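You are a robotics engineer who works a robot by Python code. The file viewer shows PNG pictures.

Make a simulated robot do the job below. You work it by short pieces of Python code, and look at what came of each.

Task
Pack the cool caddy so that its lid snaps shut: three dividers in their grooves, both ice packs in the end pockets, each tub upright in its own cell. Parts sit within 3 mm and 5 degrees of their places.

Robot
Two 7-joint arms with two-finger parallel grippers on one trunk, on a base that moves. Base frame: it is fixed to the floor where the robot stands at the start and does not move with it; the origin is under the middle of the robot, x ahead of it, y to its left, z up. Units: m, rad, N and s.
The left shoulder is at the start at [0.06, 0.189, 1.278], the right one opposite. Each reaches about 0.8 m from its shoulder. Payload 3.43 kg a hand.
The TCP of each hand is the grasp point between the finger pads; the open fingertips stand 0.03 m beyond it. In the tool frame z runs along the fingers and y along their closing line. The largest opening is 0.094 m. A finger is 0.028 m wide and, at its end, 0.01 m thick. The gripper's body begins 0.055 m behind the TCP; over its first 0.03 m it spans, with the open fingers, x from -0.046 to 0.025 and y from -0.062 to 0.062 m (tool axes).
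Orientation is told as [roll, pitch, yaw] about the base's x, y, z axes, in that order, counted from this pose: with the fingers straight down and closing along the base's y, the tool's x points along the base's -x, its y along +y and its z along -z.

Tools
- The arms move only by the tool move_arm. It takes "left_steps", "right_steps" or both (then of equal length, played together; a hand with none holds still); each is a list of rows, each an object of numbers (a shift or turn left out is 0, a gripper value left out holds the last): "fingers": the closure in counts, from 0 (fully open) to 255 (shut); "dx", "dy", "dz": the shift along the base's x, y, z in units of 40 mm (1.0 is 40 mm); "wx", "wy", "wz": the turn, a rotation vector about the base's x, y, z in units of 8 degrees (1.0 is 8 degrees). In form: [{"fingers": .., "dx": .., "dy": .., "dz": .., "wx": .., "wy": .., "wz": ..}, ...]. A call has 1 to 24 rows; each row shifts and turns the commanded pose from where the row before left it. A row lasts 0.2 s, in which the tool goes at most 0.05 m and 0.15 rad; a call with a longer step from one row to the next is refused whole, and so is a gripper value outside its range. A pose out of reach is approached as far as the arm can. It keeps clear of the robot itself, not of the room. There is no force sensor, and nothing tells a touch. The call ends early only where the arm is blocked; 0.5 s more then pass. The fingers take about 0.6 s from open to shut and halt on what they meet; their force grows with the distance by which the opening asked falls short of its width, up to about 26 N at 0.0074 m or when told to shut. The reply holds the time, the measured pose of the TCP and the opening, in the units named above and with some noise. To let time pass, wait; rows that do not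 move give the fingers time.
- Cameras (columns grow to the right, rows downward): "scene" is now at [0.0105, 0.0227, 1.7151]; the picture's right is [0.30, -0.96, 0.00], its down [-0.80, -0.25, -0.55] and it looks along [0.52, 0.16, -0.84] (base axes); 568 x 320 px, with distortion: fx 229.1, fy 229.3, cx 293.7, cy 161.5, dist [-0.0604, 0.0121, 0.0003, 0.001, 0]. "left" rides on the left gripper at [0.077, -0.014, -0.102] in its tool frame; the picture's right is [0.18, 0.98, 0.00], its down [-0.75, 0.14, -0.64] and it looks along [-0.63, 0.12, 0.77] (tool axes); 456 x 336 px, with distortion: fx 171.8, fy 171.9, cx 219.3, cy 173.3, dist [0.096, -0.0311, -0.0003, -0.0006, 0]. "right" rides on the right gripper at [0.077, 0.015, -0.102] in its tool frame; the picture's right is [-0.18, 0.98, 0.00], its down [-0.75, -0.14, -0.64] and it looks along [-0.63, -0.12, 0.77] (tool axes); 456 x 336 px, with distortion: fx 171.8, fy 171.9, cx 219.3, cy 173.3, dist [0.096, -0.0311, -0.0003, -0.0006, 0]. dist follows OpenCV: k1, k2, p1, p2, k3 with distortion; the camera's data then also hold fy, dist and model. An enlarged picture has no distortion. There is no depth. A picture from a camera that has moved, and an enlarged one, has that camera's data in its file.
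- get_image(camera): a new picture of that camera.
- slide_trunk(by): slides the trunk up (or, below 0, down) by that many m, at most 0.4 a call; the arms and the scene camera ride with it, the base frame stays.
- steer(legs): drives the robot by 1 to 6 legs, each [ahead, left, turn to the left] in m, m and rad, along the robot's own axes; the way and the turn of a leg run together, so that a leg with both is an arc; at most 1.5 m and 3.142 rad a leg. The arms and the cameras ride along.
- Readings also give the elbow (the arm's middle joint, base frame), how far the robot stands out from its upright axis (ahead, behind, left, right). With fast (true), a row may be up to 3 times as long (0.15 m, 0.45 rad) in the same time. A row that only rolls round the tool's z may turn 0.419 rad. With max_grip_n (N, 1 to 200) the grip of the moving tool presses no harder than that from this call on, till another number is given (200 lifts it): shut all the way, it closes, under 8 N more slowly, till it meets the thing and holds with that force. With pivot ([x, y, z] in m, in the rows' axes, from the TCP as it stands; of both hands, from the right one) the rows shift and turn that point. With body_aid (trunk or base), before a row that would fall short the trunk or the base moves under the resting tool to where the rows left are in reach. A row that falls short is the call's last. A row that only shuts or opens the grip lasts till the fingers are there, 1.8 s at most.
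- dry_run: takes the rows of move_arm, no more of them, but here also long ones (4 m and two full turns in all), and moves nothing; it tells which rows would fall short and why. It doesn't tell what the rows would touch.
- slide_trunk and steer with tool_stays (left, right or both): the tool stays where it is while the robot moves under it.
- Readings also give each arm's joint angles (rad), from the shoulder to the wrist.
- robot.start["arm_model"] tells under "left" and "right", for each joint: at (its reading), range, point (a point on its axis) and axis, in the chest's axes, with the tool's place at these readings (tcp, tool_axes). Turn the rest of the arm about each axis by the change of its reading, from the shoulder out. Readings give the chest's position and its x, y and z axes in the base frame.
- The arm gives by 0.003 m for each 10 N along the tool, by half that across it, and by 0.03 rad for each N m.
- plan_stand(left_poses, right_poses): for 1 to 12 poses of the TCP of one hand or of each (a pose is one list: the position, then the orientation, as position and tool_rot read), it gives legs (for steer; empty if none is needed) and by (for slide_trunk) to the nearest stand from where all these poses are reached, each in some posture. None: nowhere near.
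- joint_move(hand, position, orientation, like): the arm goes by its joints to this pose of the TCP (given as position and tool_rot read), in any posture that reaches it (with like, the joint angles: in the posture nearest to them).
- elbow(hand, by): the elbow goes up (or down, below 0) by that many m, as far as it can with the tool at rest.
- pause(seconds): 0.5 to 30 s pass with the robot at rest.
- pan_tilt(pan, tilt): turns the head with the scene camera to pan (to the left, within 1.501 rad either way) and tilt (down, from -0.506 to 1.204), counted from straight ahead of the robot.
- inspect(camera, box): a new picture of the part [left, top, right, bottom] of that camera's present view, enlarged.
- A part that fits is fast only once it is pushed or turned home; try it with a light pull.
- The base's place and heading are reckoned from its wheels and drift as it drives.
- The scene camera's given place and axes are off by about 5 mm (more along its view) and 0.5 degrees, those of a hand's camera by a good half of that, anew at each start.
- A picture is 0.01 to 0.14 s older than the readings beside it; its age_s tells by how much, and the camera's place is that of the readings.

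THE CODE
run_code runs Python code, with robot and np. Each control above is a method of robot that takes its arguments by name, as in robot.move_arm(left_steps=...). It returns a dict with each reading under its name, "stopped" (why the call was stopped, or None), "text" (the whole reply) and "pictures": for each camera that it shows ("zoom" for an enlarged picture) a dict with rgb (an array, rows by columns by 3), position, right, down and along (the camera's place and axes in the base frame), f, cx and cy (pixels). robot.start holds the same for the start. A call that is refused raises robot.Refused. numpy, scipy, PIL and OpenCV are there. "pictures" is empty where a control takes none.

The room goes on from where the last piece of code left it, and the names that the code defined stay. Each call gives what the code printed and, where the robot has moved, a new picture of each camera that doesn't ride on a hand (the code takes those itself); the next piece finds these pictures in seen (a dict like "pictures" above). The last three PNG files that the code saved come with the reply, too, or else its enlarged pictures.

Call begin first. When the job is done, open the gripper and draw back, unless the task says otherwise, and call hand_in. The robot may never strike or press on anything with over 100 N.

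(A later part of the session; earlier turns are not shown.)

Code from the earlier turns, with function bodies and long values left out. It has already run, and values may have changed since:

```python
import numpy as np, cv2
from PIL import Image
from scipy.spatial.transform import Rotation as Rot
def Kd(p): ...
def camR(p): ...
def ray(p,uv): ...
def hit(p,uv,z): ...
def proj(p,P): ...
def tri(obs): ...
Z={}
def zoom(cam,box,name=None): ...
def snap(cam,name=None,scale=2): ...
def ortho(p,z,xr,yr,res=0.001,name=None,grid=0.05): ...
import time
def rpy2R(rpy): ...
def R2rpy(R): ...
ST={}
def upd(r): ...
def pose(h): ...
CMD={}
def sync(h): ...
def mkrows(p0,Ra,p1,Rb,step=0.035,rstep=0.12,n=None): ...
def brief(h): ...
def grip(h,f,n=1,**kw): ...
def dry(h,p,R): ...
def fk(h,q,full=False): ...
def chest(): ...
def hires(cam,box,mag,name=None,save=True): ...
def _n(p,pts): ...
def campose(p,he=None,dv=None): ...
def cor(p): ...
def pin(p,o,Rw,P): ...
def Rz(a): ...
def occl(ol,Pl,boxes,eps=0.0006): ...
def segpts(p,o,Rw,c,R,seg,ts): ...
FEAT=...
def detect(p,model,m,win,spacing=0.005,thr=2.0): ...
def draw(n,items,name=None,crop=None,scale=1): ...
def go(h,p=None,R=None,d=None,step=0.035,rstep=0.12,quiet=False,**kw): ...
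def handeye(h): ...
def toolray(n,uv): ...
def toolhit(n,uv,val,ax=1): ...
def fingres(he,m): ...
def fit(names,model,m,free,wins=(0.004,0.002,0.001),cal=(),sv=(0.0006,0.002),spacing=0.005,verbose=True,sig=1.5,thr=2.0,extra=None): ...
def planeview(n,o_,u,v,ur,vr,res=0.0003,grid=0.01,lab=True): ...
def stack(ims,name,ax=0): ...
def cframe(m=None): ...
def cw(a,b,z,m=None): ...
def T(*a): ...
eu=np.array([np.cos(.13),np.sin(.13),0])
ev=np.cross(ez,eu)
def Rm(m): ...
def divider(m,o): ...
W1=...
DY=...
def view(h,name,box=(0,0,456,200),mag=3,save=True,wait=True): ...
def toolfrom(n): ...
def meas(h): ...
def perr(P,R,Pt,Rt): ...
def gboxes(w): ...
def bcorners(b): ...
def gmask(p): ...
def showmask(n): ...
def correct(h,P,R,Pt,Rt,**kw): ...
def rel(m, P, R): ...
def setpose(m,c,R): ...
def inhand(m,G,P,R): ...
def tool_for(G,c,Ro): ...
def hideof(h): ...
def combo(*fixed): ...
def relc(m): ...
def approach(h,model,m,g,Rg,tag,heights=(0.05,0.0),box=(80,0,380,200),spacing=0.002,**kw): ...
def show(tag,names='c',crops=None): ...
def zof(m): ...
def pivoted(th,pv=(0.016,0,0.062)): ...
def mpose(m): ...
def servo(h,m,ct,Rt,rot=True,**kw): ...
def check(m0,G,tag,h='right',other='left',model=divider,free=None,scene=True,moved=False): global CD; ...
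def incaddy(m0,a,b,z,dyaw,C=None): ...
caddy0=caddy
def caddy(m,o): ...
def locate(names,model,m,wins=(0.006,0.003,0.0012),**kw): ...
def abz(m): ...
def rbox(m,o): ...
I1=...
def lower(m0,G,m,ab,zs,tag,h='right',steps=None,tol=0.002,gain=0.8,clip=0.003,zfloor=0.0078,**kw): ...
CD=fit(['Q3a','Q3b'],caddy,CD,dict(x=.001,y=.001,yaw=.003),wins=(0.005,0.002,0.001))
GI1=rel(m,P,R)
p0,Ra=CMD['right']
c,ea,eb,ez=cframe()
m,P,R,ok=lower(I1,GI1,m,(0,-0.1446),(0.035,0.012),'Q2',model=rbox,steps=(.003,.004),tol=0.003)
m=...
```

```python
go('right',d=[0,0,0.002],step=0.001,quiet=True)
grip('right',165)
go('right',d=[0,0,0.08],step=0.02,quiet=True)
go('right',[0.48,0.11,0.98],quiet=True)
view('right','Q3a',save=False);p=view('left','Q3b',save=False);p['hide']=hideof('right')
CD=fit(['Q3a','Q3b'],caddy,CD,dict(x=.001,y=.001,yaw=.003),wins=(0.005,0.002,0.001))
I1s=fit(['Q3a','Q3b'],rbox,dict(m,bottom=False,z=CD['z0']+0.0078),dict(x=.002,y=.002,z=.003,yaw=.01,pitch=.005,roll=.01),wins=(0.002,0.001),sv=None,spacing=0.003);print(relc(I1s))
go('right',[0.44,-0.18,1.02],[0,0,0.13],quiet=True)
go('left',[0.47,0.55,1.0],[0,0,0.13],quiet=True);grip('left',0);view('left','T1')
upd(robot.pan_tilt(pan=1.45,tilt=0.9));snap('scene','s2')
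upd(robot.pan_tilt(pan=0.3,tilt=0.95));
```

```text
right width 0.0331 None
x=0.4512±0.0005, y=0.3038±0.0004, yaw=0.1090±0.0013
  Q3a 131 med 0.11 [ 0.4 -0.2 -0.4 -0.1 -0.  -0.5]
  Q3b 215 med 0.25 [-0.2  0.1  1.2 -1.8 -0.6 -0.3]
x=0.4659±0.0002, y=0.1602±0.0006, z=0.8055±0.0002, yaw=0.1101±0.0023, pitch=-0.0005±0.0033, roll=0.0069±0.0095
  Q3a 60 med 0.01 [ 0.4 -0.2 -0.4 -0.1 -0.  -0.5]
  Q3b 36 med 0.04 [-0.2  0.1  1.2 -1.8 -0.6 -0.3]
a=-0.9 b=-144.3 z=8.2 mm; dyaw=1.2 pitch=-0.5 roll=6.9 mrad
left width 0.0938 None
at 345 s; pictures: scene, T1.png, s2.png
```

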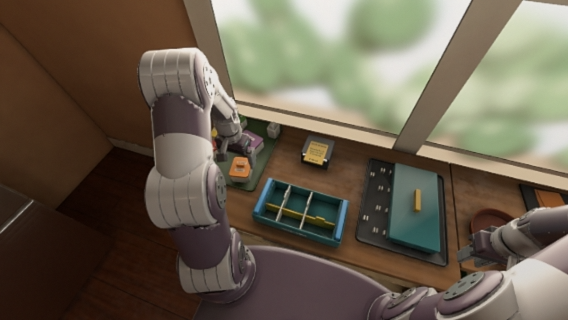

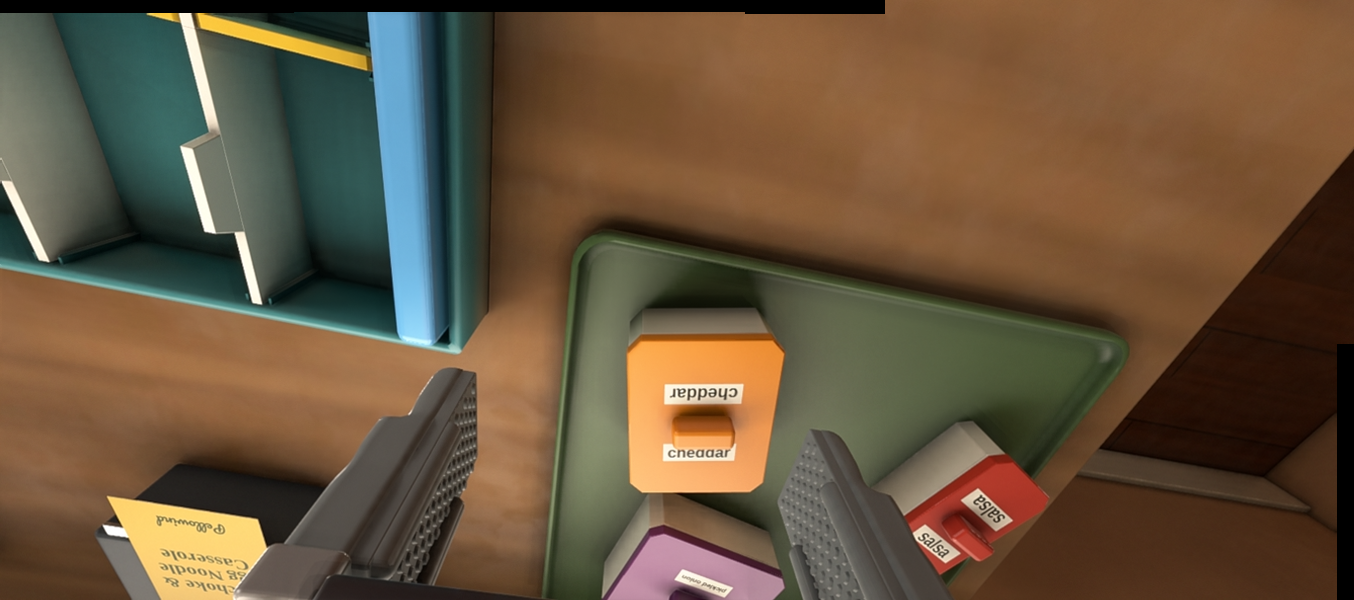

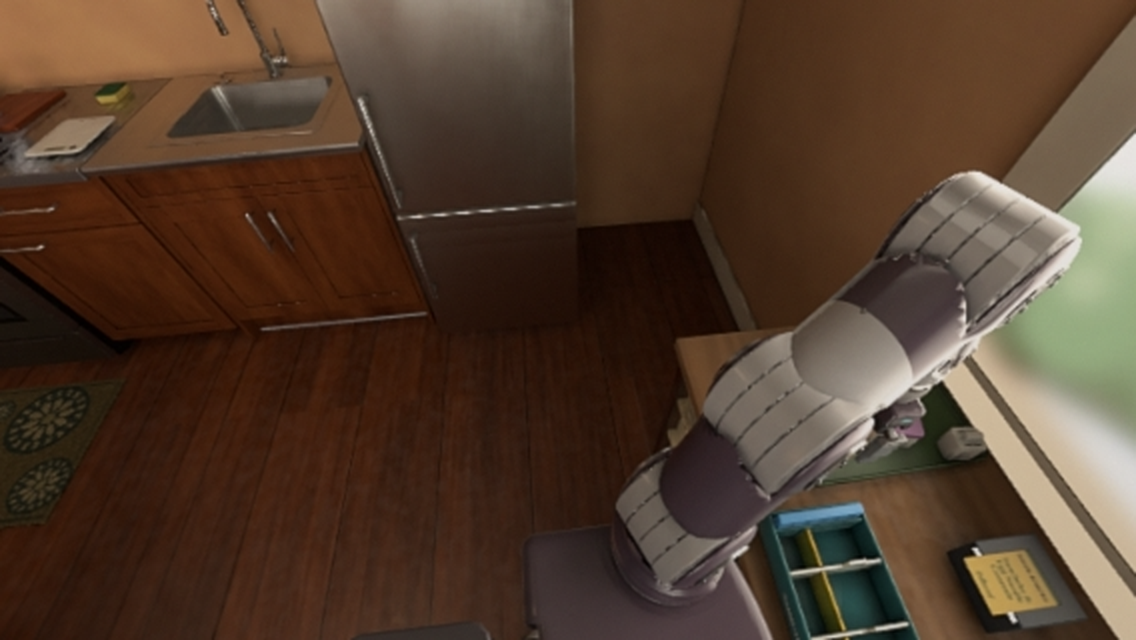

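```python
def uv_(P): return np.round([P@eu,P@ev,P[2]],3)
print('fridge',uv_(hit(Z['s2'],(578/2,324/2),0)),uv_(hit(Z['s2'],(440/2,333/2),0)),'wall corner',uv_(hit(Z['s2'],(692/2,222/2),0)),uv_(hit(Z['s2'],(740/2,330/2),0)))
print('box',[uv_(hit(cor(Z['M1']),uv,0)) for uv in[(165,305),(253,433)]],[uv_(hit(cor(Z['M1']),uv,0.15)) for uv in[(105,378),(212,500)]])
print('base',uv_(np.array([.1204,.169,0])))
go('left',[0.56,0.62,1.0],[0,0,0.6]);view('left','T2')
go('left',[0.52,0.70,1.0],[0,0,-0.1]);view('left','T3')
go('left',[0.58,0.58,1.0],[0,0,1.3]);view('left','T4')
```

```text
fridge [0.202 1.505 0.   ] [-0.415  1.529  0.   ] wall corner [0.9   2.139 0.   ] [0.917 1.383 0.   ]
box [array([-0.437, -0.47 ,  0.   ]), array([-0.368, -0.881,  0.   ])] [array([-0.53 , -0.592,  0.15 ]), array([-0.462, -1.048,  0.15 ])]
base [0.141 0.152 0.   ]
left p=[0.5599 0.6185 1.    ] rpy=[-0.005  0.     0.601] w=0.0938 q=[0.431, 0.733, 0.176, 1.388, 0.007, 0.843, 0.035] err [-0.1 -1.5  0. ] [-0.004 -0.003  0.001]
left p=[0.5187 0.7018 0.9982] rpy=[-0.006  0.002 -0.099] w=0.0938 q=[0.618, 0.799, 0.154, 1.295, 0.003, 0.901, -0.85] err [-1.3  1.8 -1.8] [-0.006  0.003  0.001]
left p=[0.5784 0.5797 0.9984] rpy=[-0.004  0.     1.3  ] w=0.0938 q=[0.339, 0.71, 0.208, 1.389, 0.003, 0.829, 0.829] err [-1.6 -0.3 -1.6] [-0.001 -0.004 -0.   ]
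at 352 s; pictures: scene, T2.png, T3.png, T4.png
```

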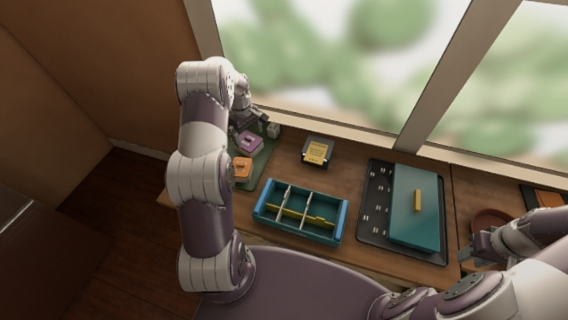

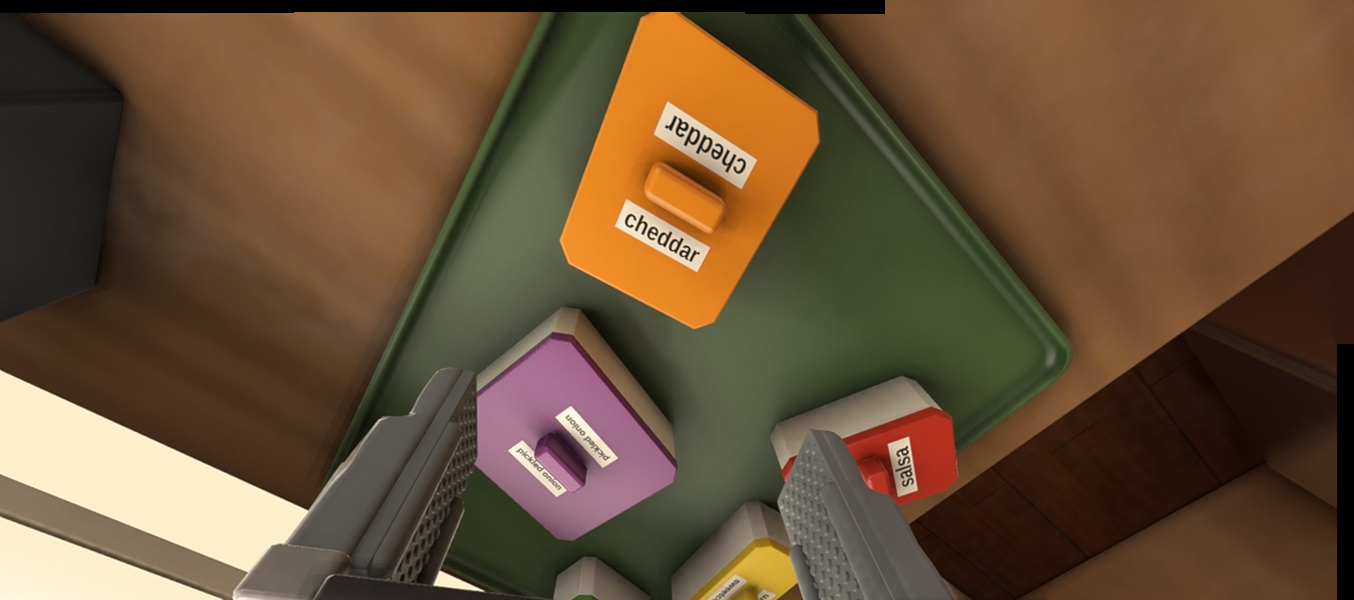

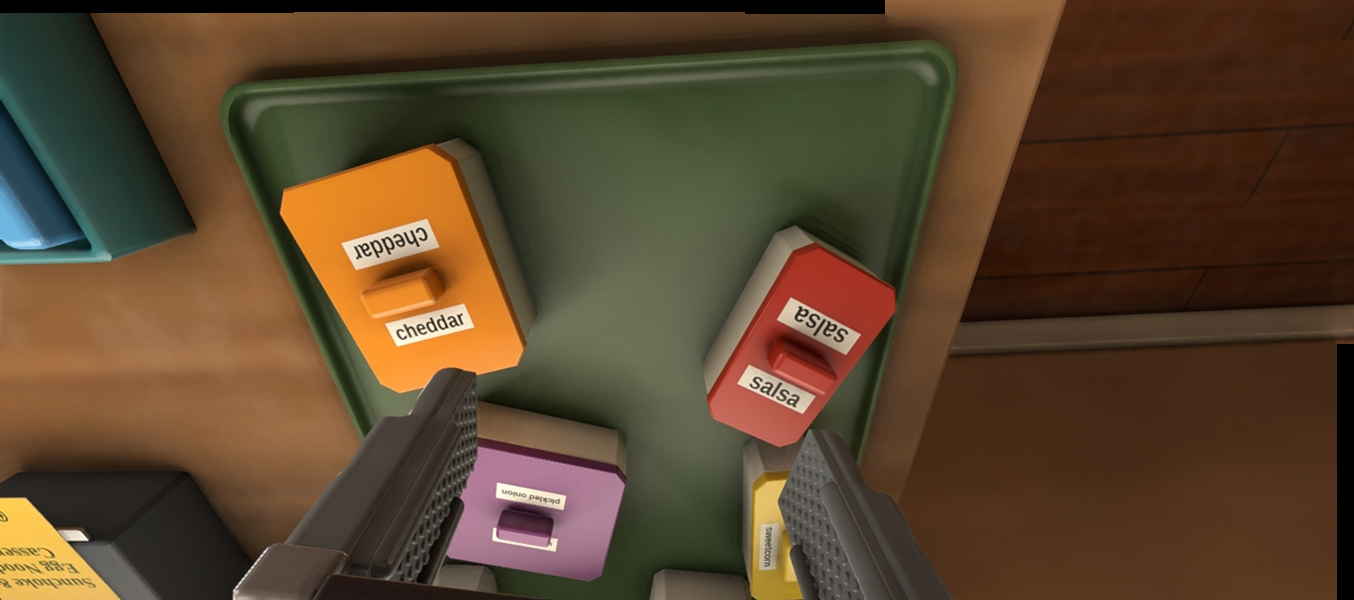

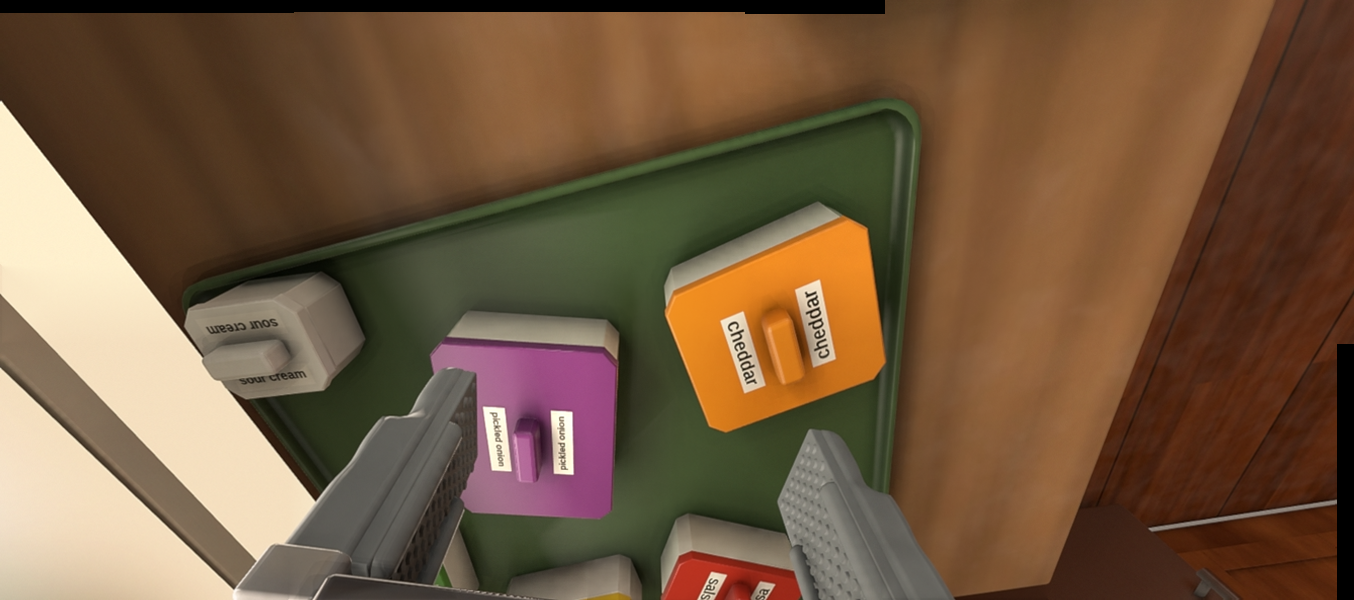

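```python
Z['tub1a']['cam']='scene'
print('orange knob',T('T2',(684,198),'T3',(398,298),'T4',(785,352)))
print('orange corner',T('T2',(714,322),'T3',(517,365),'T4',(726,432)),T('T2',(560,241),'T3',(381,383),'T4',(673,292)))
print('purple knob',T('T2',(560,468),'T3',(525,533),'T4',(526,455)))
print('red knob',T('T3',(806,372),'K1b' if False else 'T1',(975,541)))
print('grey knob',T('T4',(232,366),'Q1b',(1090,527)) if False else '', )
for n,pts in (('T3',[(280,211),(284,188),(432,145),(455,160),(525,346),(517,365),(401,392),(381,383)]),):
    print([hit(cor(Z[n]),uv,0.857)[:2].round(4).tolist() for uv in pts])
ims=[]
p=dict(Z['tub1a']);
for n in('T3','T4','N1b','H1'):pass
Z['tA']=dict(Z['tub1a']);Z['tA']['dv']=Z['H3']['dv'].copy()
Image.fromarray(planeview('tA',[0,0,0.857],[0,-1,0],[1,0,0],(-0.88,-0.50),(0.55,0.85),0.0004,0.02)).save('v.png')
```

```text
orange knob (array([0.5145, 0.5967, 0.8694]), [0.0011, 0.0006, 0.0007])
orange corner (array([0.5404, 0.6431, 0.862 ]), [0.0014, 0.0028, 0.0017]) (array([0.5639, 0.5723, 0.8518]), [0.0014, 0.0005, 0.0009])
purple knob (array([0.6462, 0.6428, 0.8673]), [0.0011, 0.0005, 0.0006])
red knob (array([0.5312, 0.78  , 0.8696]), [0.0006, 0.0006])
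grey knob 
[[0.4872, 0.5509], [0.4788, 0.5553], [0.4595, 0.6165], [0.4636, 0.6246], [0.5356, 0.6475], [0.5455, 0.6431], [0.5648, 0.5838], [0.5607, 0.5748]]
at 352 s; pictures: v.png
```

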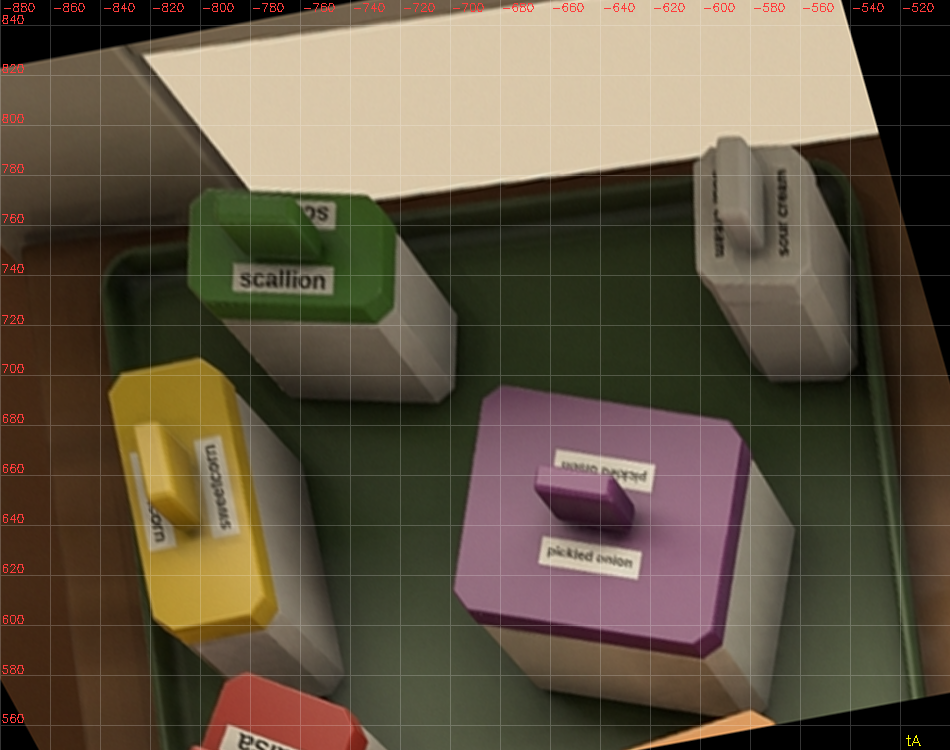

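```python
go('left',[0.42,0.56,1.02],[0,0,0.13],quiet=True)
r=upd(robot.steer(legs=[[-0.125,0,0],[0,0.535,0],[0,0,-1.575]]));print(r['text']);sync('left');sync('right')
upd(robot.pan_tilt(pan=1.0,tilt=0.95));
b=ST['robot x, y, heading'];print(uv_(np.array([b[0],b[1],0])))
view('left','B3',mag=2);
```

```text
time: 362.5
left_position: [0.32, 0.3935, 1.0191]
left_tool_rot: [-0.004, 0.005, -1.427]
left_gripper_width: 0.0938
left_joint angles: [0.504, 0.236, 0.387, 1.957, 0.003, 0.567, -0.51]
left_elbow: [0.2155, 0.5318, 1.4367]
right_position: [-0.4175, 0.3626, 1.0191]
right_tool_rot: [0.002, 0.004, -1.426]
right_gripper_width: 0.0331
right_joint angles: [0.752, 0.045, 0.555, 2.018, 0.0, 0.525, -0.75]
right_elbow: [-0.3247, 0.5, 1.4422]
trunk travel left (down, up): [-0.744, 0.246]
robot x, y, heading: [-0.075, 0.6891, -1.427]
stands out: [0.405, 0.263, 0.41, 0.442]
chest position: [-0.0755, 0.6878, 1.1717]
chest axes: [[0.1446, -0.9895, -0.0009], [0.9895, 0.1446, 0.0002], [-0.0001, -0.0009, 1.0]]
head pan, tilt: [0.302, 0.949]
[0.015 0.693 0.   ]
at 364 s; pictures: scene, B3.png
```

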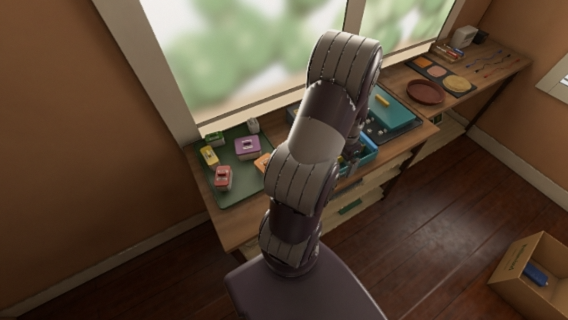

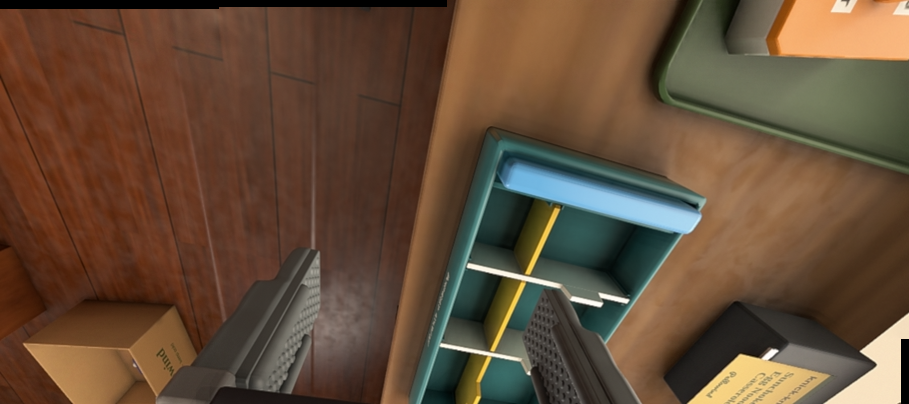

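```python
a=hit(cor(Z['B3']),(497,136),0.8558);b_=hit(cor(Z['B3']),(704,200),0.8558);print(a,b_,cw(-CD['A'],CD['B'],0),cw(CD['A'],CD['B'],0))
CDn=fit(['B3'],caddy,CD,dict(x=.02,y=.02,yaw=.05),wins=(0.015,0.006,0.002))
print([uv_(hit(cor(Z['B3']),uv,0.797)) for uv in[(455,5),(392,400)]])
draw('B3',[(caddy,CDn)],name='v');
```

```text
[0.3489 0.4475 0.8558] [0.5093 0.459  0.8558] [0.3528 0.4545 0.7972] [0.5146 0.4722 0.7972]
x=0.4442±0.0009, y=0.3084±0.0009, yaw=0.0881±0.0028
  B3 138 med 0.05 [ 0.  -0.   0.1 -0.  -0.   0. ]
[array([0.364, 0.458, 0.797]), array([0.372, 0.067, 0.797])]
at 364 s; pictures: v.png
```

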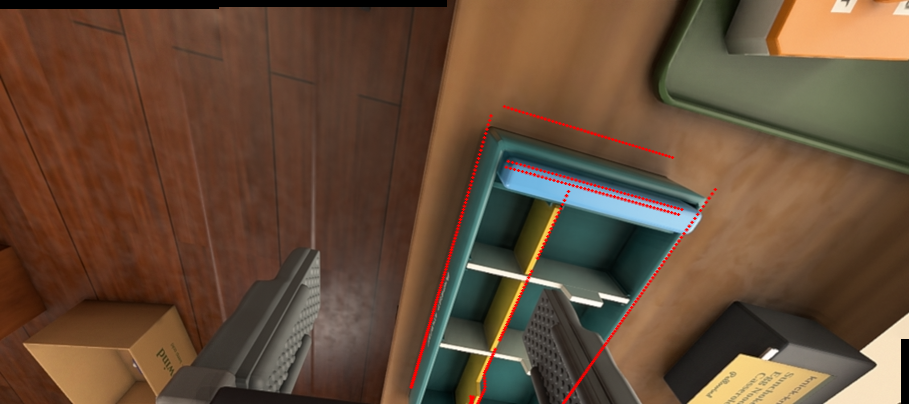

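```python
r=upd(robot.steer(legs=[[0,0,-0.03],[0,0.118,0]]));print(r['text']);sync('left');sync('right')
def caddy(m,o):
    c,R,segs,boxes=caddy0(m,o);segs=list(segs)
    def add(fn,M,cond):
        c2,R2,s2,_=fn(M,o);Rr=R.T@R2;tr=R.T@(c2-c)
        return [(Rr@np.array(a[0])+tr,Rr@np.array(a[1])+tr,a[2],Rr@np.array(a[3],float),a[4],bool(a[5] and cond(a))) for a in s2]
    top=lambda a:a[0][2]>0.049 and a[1][2]>0.049
    segs+=add(divider,incaddy(dict(DY,bottom=False),m['ga'],-0.0003,m['zf'],np.pi/2,m),top)
    for b in(-0.0182,0.0682): segs+=add(divider,incaddy(dict(W1,bottom=False),0,b,m['zf'],0,m),top)
    boxes=list(boxes)+[(np.array([-.0725,s_*.1445-.009,0.008]),np.array([.0725,s_*.1445+.009,0.078])) for s_ in(1,-1)]+list(m.get('occ',[]))
    return c,R,segs,boxes
go('left',[0.44,0.33,1.0],[0,0,-1.46]);view('left','U1',save=False)
go('left',[0.45,0.32,1.0],[0,0,-0.7],quiet=True);view('left','U2',save=False)
go('left',[0.43,0.31,1.0],[0,0,0.1],quiet=True);view('left','U3',save=False)
CDn=dict(CD,x=0.447,y=0.294,yaw=0.088)
CDn=fit(['U1','U2','U3'],caddy,CDn,dict(x=.02,y=.02,yaw=.05),wins=(0.012,0.005),sv=None)
CDn=fit(['U1','U2','U3'],caddy,CDn,dict(x=.02,y=.02,yaw=.05,z0=.001),wins=(0.003,0.001))
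draw('U1',[(caddy,CDn)],name='v1');draw('U3',[(caddy,CDn)],name='v2');
```

```text
time: 366.7
left_position: [0.4228, 0.3936, 1.0181]
left_tool_rot: [-0.003, 0.004, -1.461]
left_gripper_width: 0.0938
left_joint angles: [0.504, 0.236, 0.387, 1.957, 0.003, 0.567, -0.511]
left_elbow: [0.3236, 0.534, 1.4362]
right_position: [-0.3164, 0.3871, 1.019]
right_tool_rot: [0.001, 0.002, -1.461]
right_gripper_width: 0.0331
right_joint angles: [0.752, 0.045, 0.555, 2.018, -0.002, 0.525, -0.749]
right_elbow: [-0.217, 0.5215, 1.4395]
trunk travel left (down, up): [-0.744, 0.246]
robot x, y, heading: [0.0403, 0.7022, -1.459]
stands out: [0.405, 0.262, 0.41, 0.442]
chest position: [0.0384, 0.7015, 1.1721]
chest axes: [[0.1114, -0.9938, -0.0009], [0.9938, 0.1114, 0.0003], [-0.0003, -0.0009, 1.0]]
head pan, tilt: [1.002, 0.949]
left p=[0.4432 0.3292 1.001 ] rpy=[-0.004 -0.001 -1.463] w=0.0938 q=[0.454, 0.443, 0.34, 1.717, 0.007, 0.641, -0.463] err [ 3.2 -0.8  1. ] [-0.001  0.004 -0.003]
x=0.4459±0.0000, y=0.2942±0.0000, yaw=0.0889±0.0005
  U1 283 med 0.57 [0. 0. 0. 0. 0. 0.]
  U2 272 med 0.49 [0. 0. 0. 0. 0. 0.]
  U3 290 med 0.76 [0. 0. 0. 0. 0. 0.]
x=0.4458±0.0004, y=0.2943±0.0004, yaw=0.0889±0.0012, z0=0.7968±0.0003
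  U1 278 med 0.24 [ 0.2 -0.4 -0.4  0.1  0.4  0. ]
  U2 273 med 0.24 [-0.1  0.1 -0.2  0.2  1.5 -0.6]
  U3 287 med 0.25 [-0.1  0.3  0.8 -0.9  0.1  1.1]
at 374 s; pictures: scene, v1.png, v2.png
```

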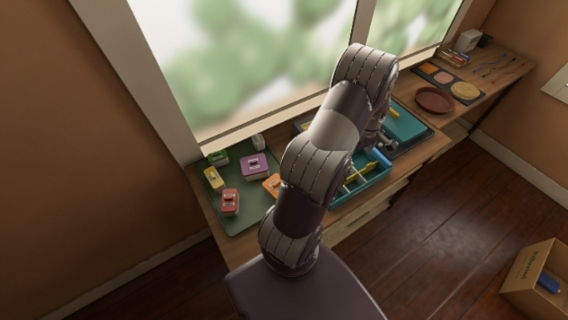

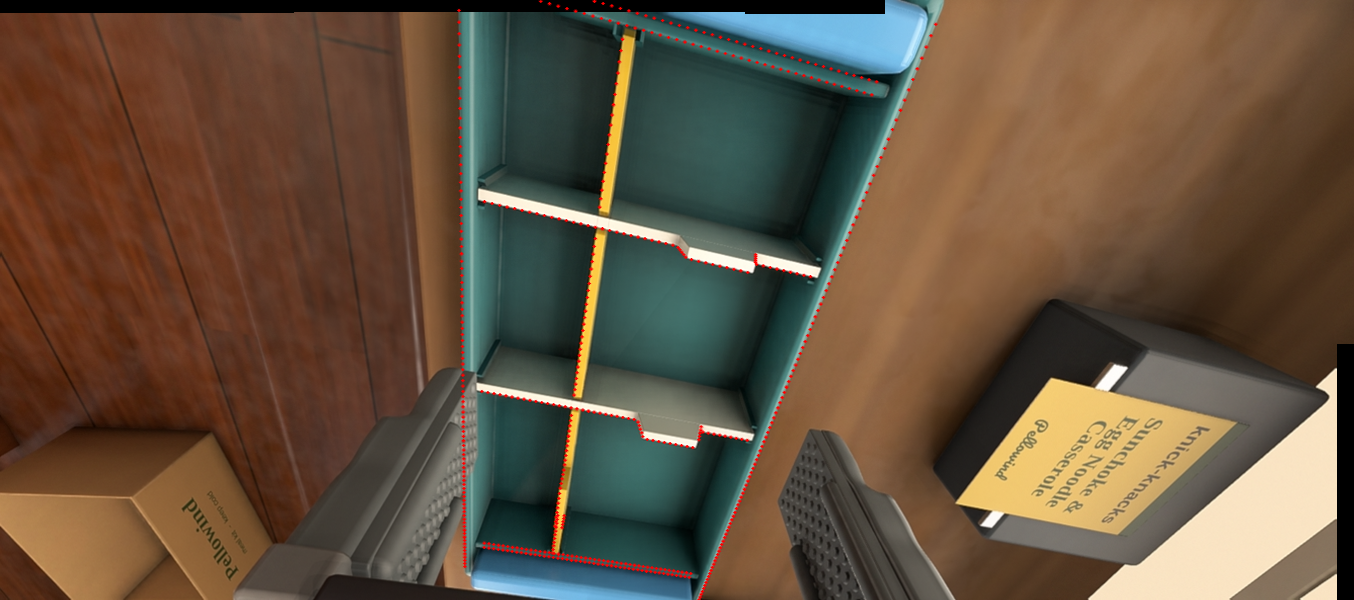

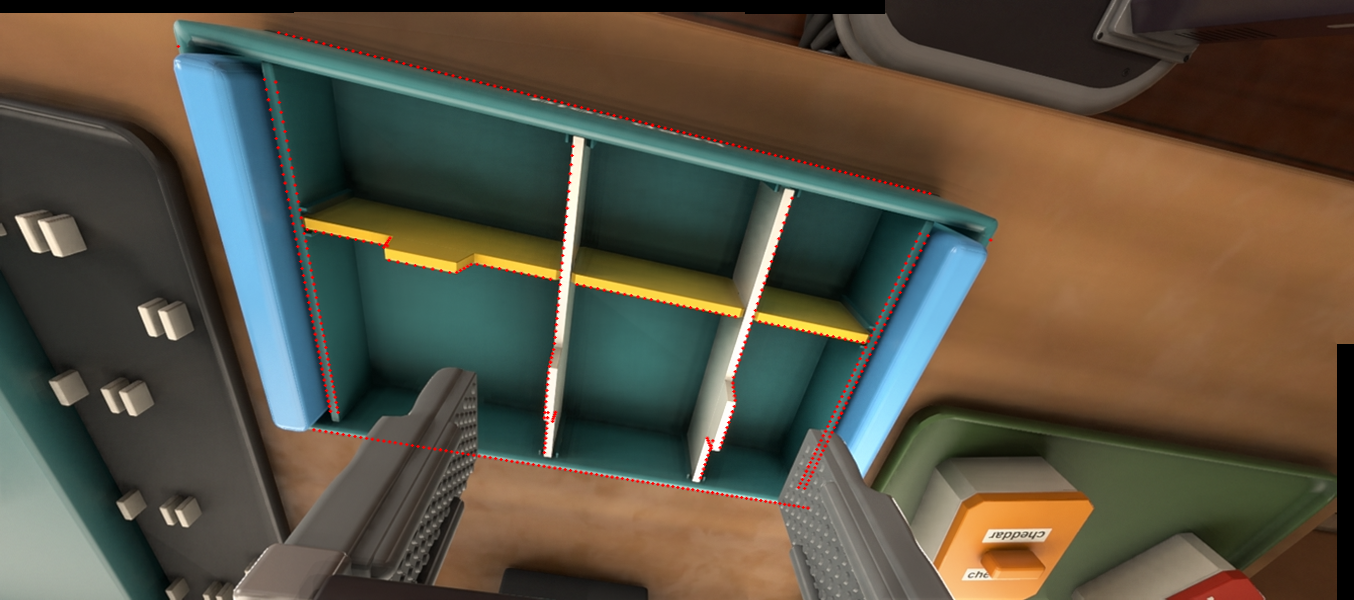

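```python
CDold=dict(CD);CD=CDn
def o2n(p): 
    p=np.array([p[0],p[1],0.]);return (np.array([CD['x'],CD['y'],0])+Rz(CD['yaw']-CDold['yaw'])@(p-[CDold['x'],CDold['y'],0]))[:2]
eu=Rz(0.111)[:,0];ev=Rz(0.111)[:,1]
go('left',[0.55,0.55,1.0],[0,0,-0.4],quiet=True)
go('left',[0.58,0.68,1.0],[0,0,0.1]);view('left','V1',save=False)
go('left',[0.69,0.68,0.98],[0,0,0.1]);view('left','V2')
go('left',[0.66,0.62,0.99],[0,0,1.0]);view('left','V3')
go('left',[0.66,0.76,0.99],[0,0,-0.7],quiet=True)
go('left',[0.65,0.77,0.99],[0,0,-1.46]);view('left','V4')
go('left',[0.67,0.62,0.99],[0,0,-1.46]);view('left','V5',save=False)
go('left',[0.56,0.72,0.99],[0,0,-2.4]);view('left','V6',save=False)
```

```text
left p=[0.5802 0.681  1.0009] rpy=[-0.001 -0.004  0.099] w=0.0938 q=[1.51, 0.291, 0.426, 1.876, 0.005, 0.545, 0.044] err [0.2 1.  0.9] [-0.001 -0.004 -0.001]
left p=[0.6921 0.6794 0.9819] rpy=[-0.003 -0.003  0.099] w=0.0938 q=[1.497, 0.663, 0.293, 1.426, 0.003, 0.756, 0.058] err [ 2.1 -0.6  1.9] [-0.003 -0.003 -0.001]
left p=[0.6611 0.6197 0.9935] rpy=[ 0.003 -0.003  1.003] w=0.0938 q=[1.356, 0.548, 0.339, 1.548, -0.005, 0.705, 1.11] err [ 1.1 -0.3  3.5] [0.004 0.001 0.003]
left p=[0.6515 0.7691 0.9914] rpy=[ 0.001 -0.001 -1.459] w=0.0938 q=[1.709, 0.548, 0.351, 1.529, 0.002, 0.714, -1.712] err [ 1.5 -0.9  1.4] [-0.001 -0.001  0.001]
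left p=[0.6702 0.619  0.9916] rpy=[ 0.001  0.    -1.458] w=0.0938 q=[1.36, 0.571, 0.344, 1.492, 0.0, 0.737, -1.36] err [ 0.2 -1.   1.6] [ 0.    -0.001  0.002]
left p=[0.5621 0.7206 0.9917] rpy=[ 0.001 -0.001 -2.401] w=0.0938 q=[1.63, 0.255, 0.496, 1.888, 0.002, 0.504, -2.573] err [2.1 0.6 1.7] [-0.001  0.    -0.001]
at 394 s; pictures: scene, V2.png, V3.png, V4.png
```

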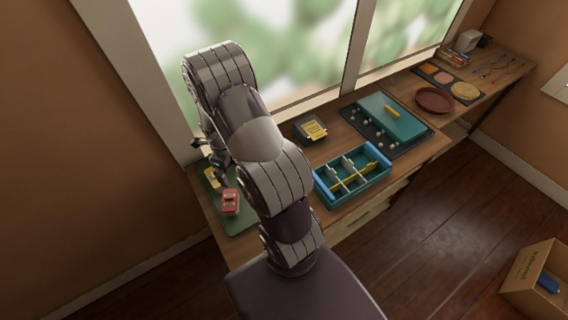

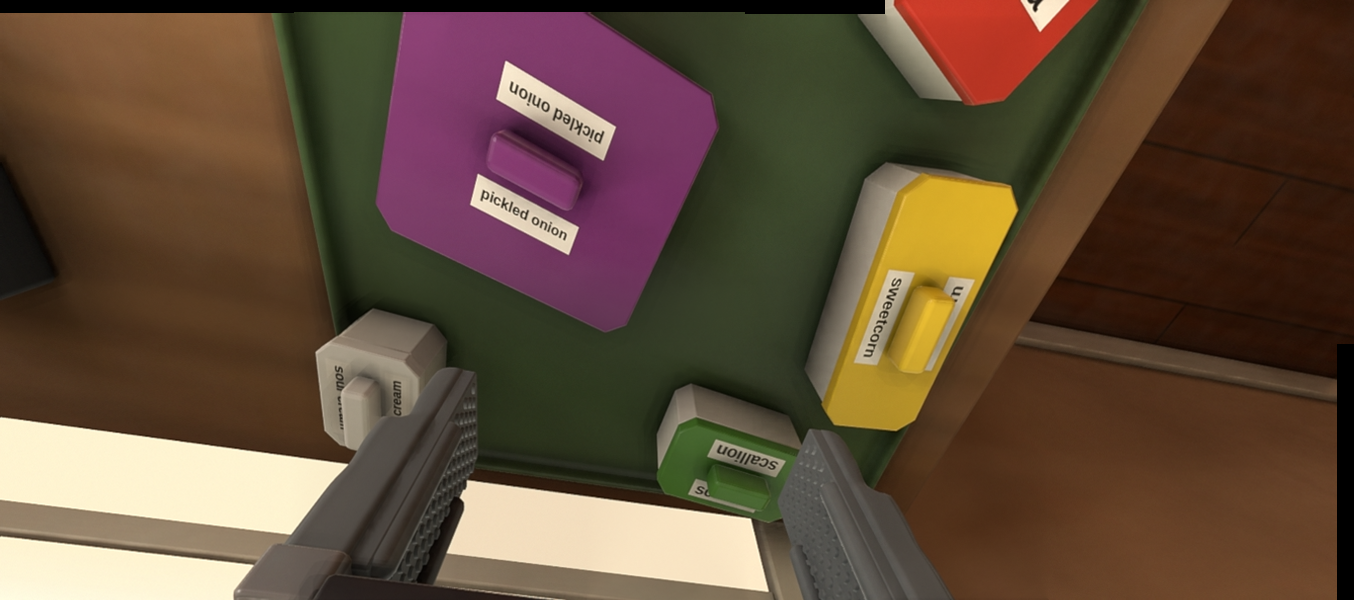

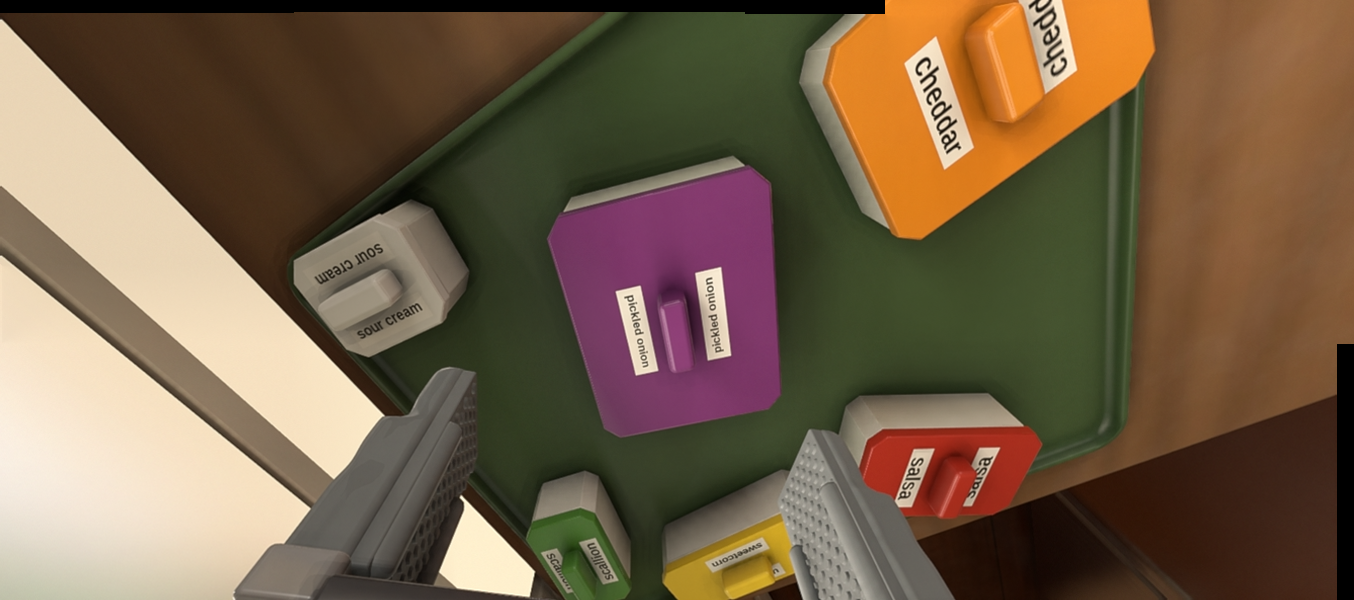

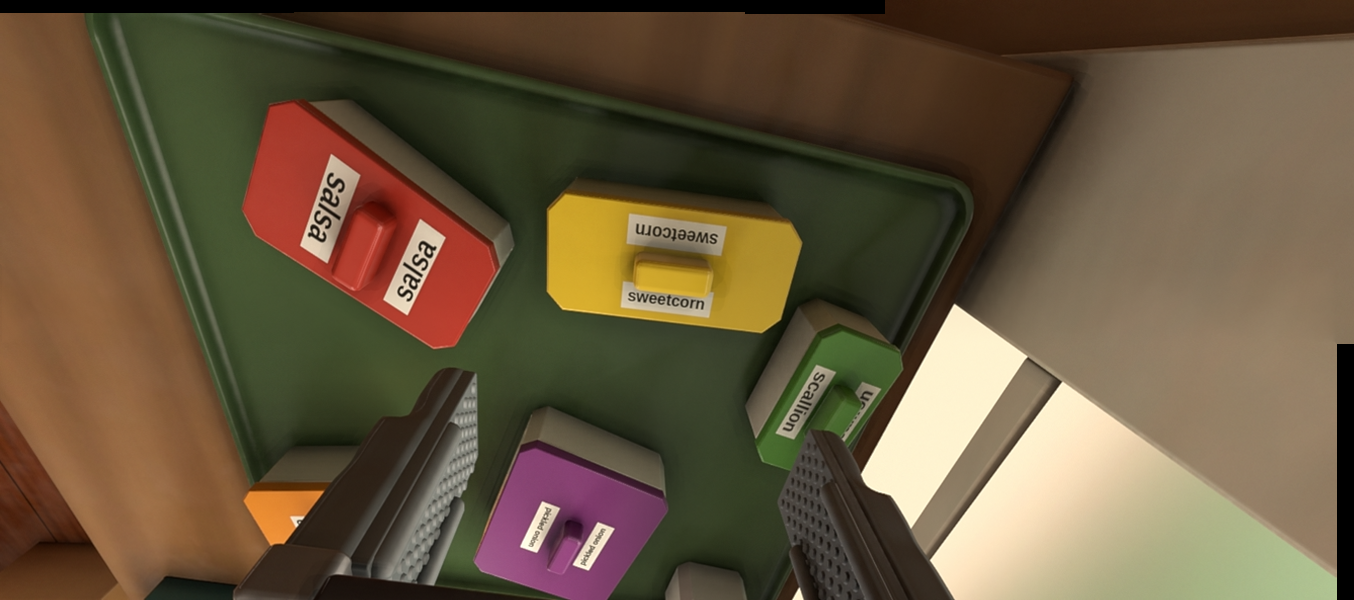

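```python
def octa(L,W,c):
    a,b=L/2,W/2;return np.array([(a,-b+c),(a,b-c),(a-c,b),(-a+c,b),(-a,b-c),(-a,-b+c),(-a+c,-b),(a-c,-b)])
def tub(m,o):
    R=Rm(m);c=np.array([m['x'],m['y'],m['z']]);ol=R.T@(o-c);H=m['H'];segs=[]
    V=octa(m['L'],m['W'],m['c']);Vb=octa(m['L']-2*m['j'],m['W']-2*m['j'],m['c']-0.586*m['j'])
    for i in range(8):
        a,b=V[i],V[(i+1)%8];d=(b-a)/np.linalg.norm(b-a);n=np.array([d[1],-d[0]]);e=0.001
        dist=(ol[:2]-a)@n
        z=H-m['tl'] if dist>0 else H
        segs.append(((*(a+e*d),z),(*(b-e*d),z),0,(*n,-1. if dist>0 else 0.),m['feat'] if dist<=0 or m['feat']!='dark' else 'any',bool(dist<=0 or m['feat']!='dark')))
        a,b=Vb[i],Vb[(i+1)%8]
        # bottom edge shows when the camera is outside the plane through lid edge and bottom edge
        vis=dist>(ol[2]-H+m['tl'])*m['j']/(H-m['tl'])+0.012
        segs.append(((*(a+e*d),0),(*(b-e*d),0),0,(*n,-1.),'dark',bool(vis and m.get('bottom',True))))
    boxes=[(np.array([-m['kL']/2,-m['kT']/2,H]),np.array([m['kL']/2,m['kT']/2,H+m['kH']]))]
    if m.get('knob'):
        _,_,s2,_=rbox(dict(x=0,y=0,z=H,yaw=0,L=m['kL'],T=m['kT'],H=m['kH'],r=0.003,feat='any',bottom=False),ol)
        segs+=[(np.array(a[0])+[0,0,H],np.array(a[1])+[0,0,H])+tuple(a[2:]) for a in s2];boxes=[]
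    return c,R,segs,boxes
FEAT.update(orange=lambda I:I[...,0]-I[...,2],red=lambda I:I[...,0]-I[...,1],purple=lambda I:(I[...,0]+I[...,2])/2-I[...,1],green=lambda I:I[...,1]-(I[...,0]+I[...,2])/2)
base=dict(z=0.8015,H=0.052,tl=0.006,c=0.0065,j=0.002,kL=0.032,kT=0.012,kH=0.018)
def mk(p,yaw,L,W,feat): 
    q=o2n(p);return dict(base,x=q[0],y=q[1],yaw=yaw-0.02,L=L,W=W,feat=feat)
ra,rb=[hit(cor(Z['T3']),uv,0.854) for uv in[(816,243),(893,290)]];ryaw=np.arctan2(*(rb-ra)[1::-1]);print(ryaw)
TB=dict(purple=mk((0.6462,0.6428),1.42,.104,.092,'purple'),orange=mk((0.5145,0.5967),1.876,.078,.092,'orange'),red=mk((0.5312,0.78),ryaw,.054,.092,'red'),
        yellow=mk((0.651,0.805),0.198,.104,.046,'yellow'),green=mk((0.749,0.763),1.535,.078,.046,'green'),grey=mk((0.764,0.578),0.03,.054,.046,'dark'))
VV=['V1','V2','V3','V4','V5','V6']
draw('V2',[(tub,t) for t in TB.values()],name='v1');draw('V3',[(tub,t) for t in TB.values()],name='v2');
```

```text
1.1948980854888838
at 394 s; pictures: v1.png, v2.png
```

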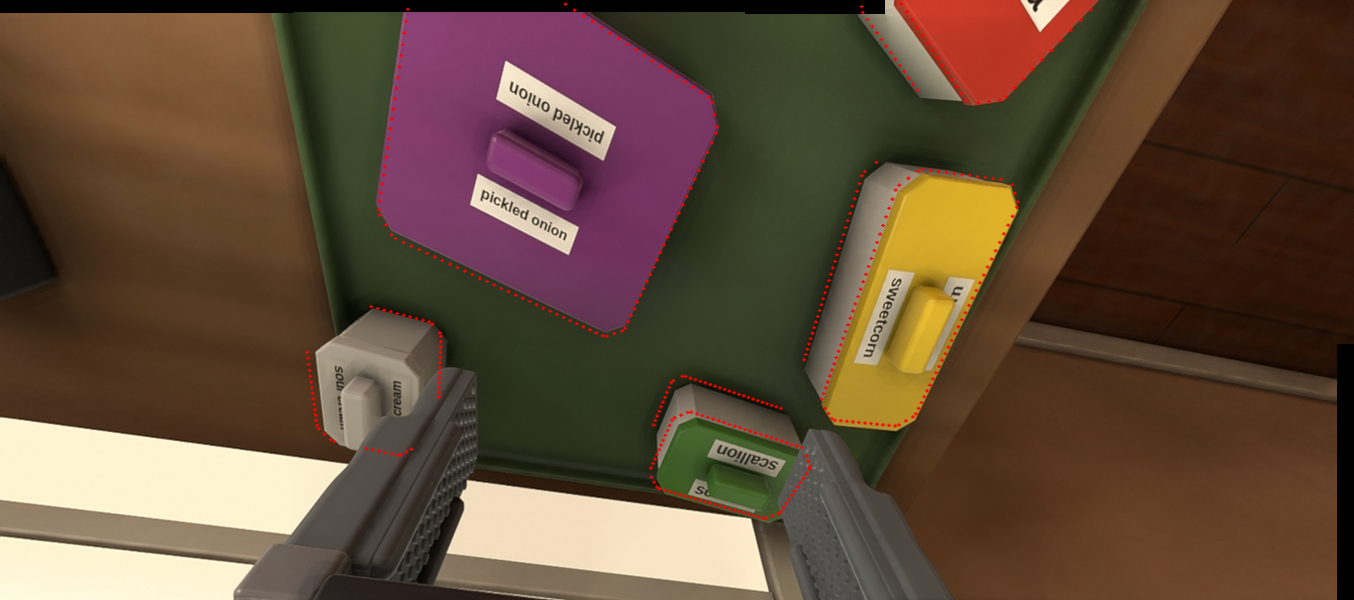

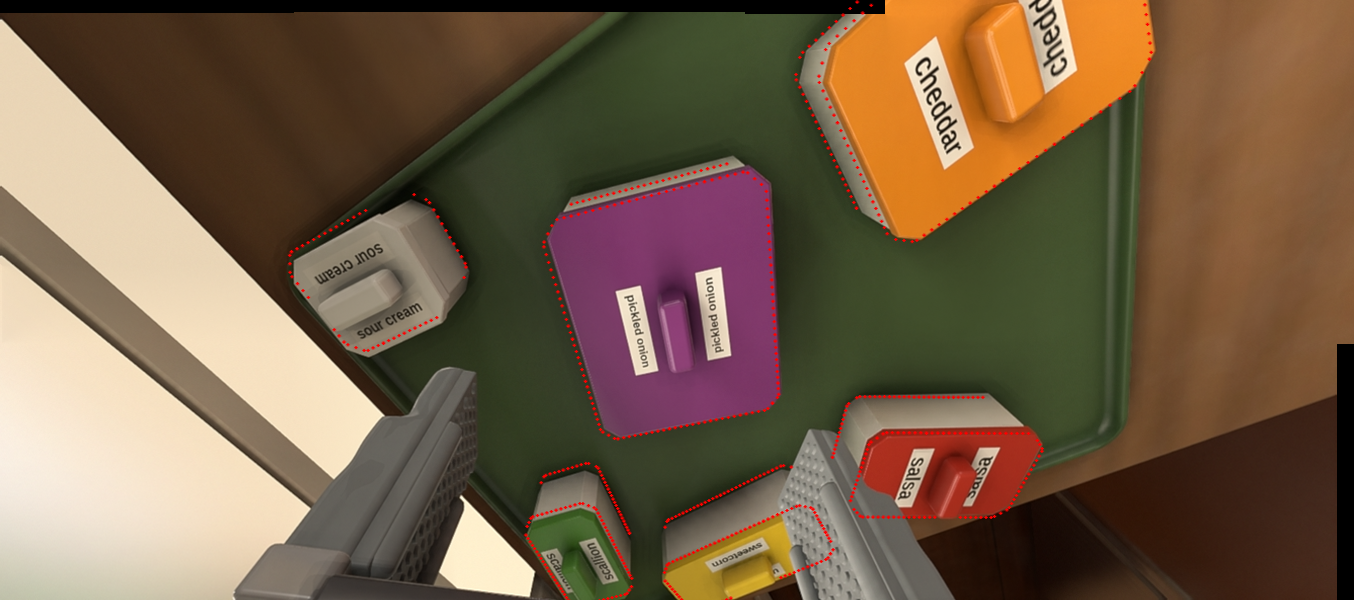

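```python
def multi(keys):
    def f(m,o):
        segs=[];boxes=[]
        for k in keys:
            t=dict(TB[k]);t.update({q:m[q] for q in('z','H','tl','c','j','kL','kT','kH') if q in m});t.update({q:m[k+q] for q in('x','y','yaw','L','W') if k+q in m});t['knob']=m.get('knob')
            c2,R2,s2,_=tub(t,o)
            segs+=[(R2@np.array(a[0])+c2,R2@np.array(a[1])+c2,a[2],R2@np.array(a[3],float),a[4],a[5]) for a in s2]
        return np.zeros(3),np.eye(3),segs,boxes
    return f
M=dict(base);fr={'z':.002,'H':.003,'tl':.002,'c':.002,'j':.002}
for k,t in TB.items():
    for q,sg in(('x',.005),('y',.005),('yaw',.05),('L',.003),('W',.003)): M[k+q]=t[q];fr[k+q]=sg
t0=time.time()
M=fit(VV,multi(list(TB)),M,fr,wins=(0.005,0.002,0.001),spacing=0.008,thr=4);print(time.time()-t0)
for k,t in TB.items():
    t.update({q:M[q] for q in('z','H','tl','c','j')});t.update({q:M[k+q] for q in('x','y','yaw','L','W')})
draw('V2',[(tub,dict(t,knob=1)) for t in TB.values()],name='v1');draw('V4',[(tub,dict(t,knob=1)) for t in TB.values()],name='v2');
```

```text
z=0.8051±0.0008, H=0.0481±0.0004, tl=0.0075±0.0003, c=0.0069±0.0001, j=0.0006±0.0001, purplex=0.6466±0.0003, purpley=0.6289±0.0003, purpleyaw=1.3971±0.0021, purpleL=0.1055±0.0003, purpleW=0.0914±0.0003, orangex=0.5144±0.0004, orangey=0.5864±0.0004, orangeyaw=1.8667±0.0034, orangeL=0.0775±0.0003, orangeW=0.0914±0.0003, redx=0.5364±0.0004, redy=0.7677±0.0004, redyaw=1.1993±0.0031, redL=0.0555±0.0002, redW=0.0915±0.0003, yellowx=0.6583±0.0004, yellowy=0.7935±0.0004, yellowyaw=0.1787±0.0031, yellowL=0.1056±0.0004, yellowW=0.0455±0.0002, greenx=0.7564±0.0005, greeny=0.7520±0.0004, greenyaw=1.5186±0.0059, greenL=0.0776±0.0004, greenW=0.0454±0.0003, greyx=0.7662±0.0006, greyy=0.5650±0.0005, greyyaw=0.0077±0.0110, greyL=0.0555±0.0004, greyW=0.0458±0.0003
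  V1 186 med 0.23 [-0.3 -0.5 -0.7 -1.2  0.2 -1. ]
  V2 148 med 0.08 [ 0.5  0.1  0.4 -0.2 -0.6  0.1]
  V3 209 med 0.19 [ 0.7 -0.1  0.2  0.6 -0.6 -1.2]
  V4 177 med 0.17 [-0.5 -0.2 -0.   1.3  1.2 -0.6]
  V5 144 med 0.23 [-0.7 -0.   0.1 -0.1  1.8  0.1]
  V6 197 med 0.22 [ 0.3  0.7 -0.4  2.1 -0.7  0.1]
73.57359957695007
at 394 s; pictures: v1.png, v2.png
```

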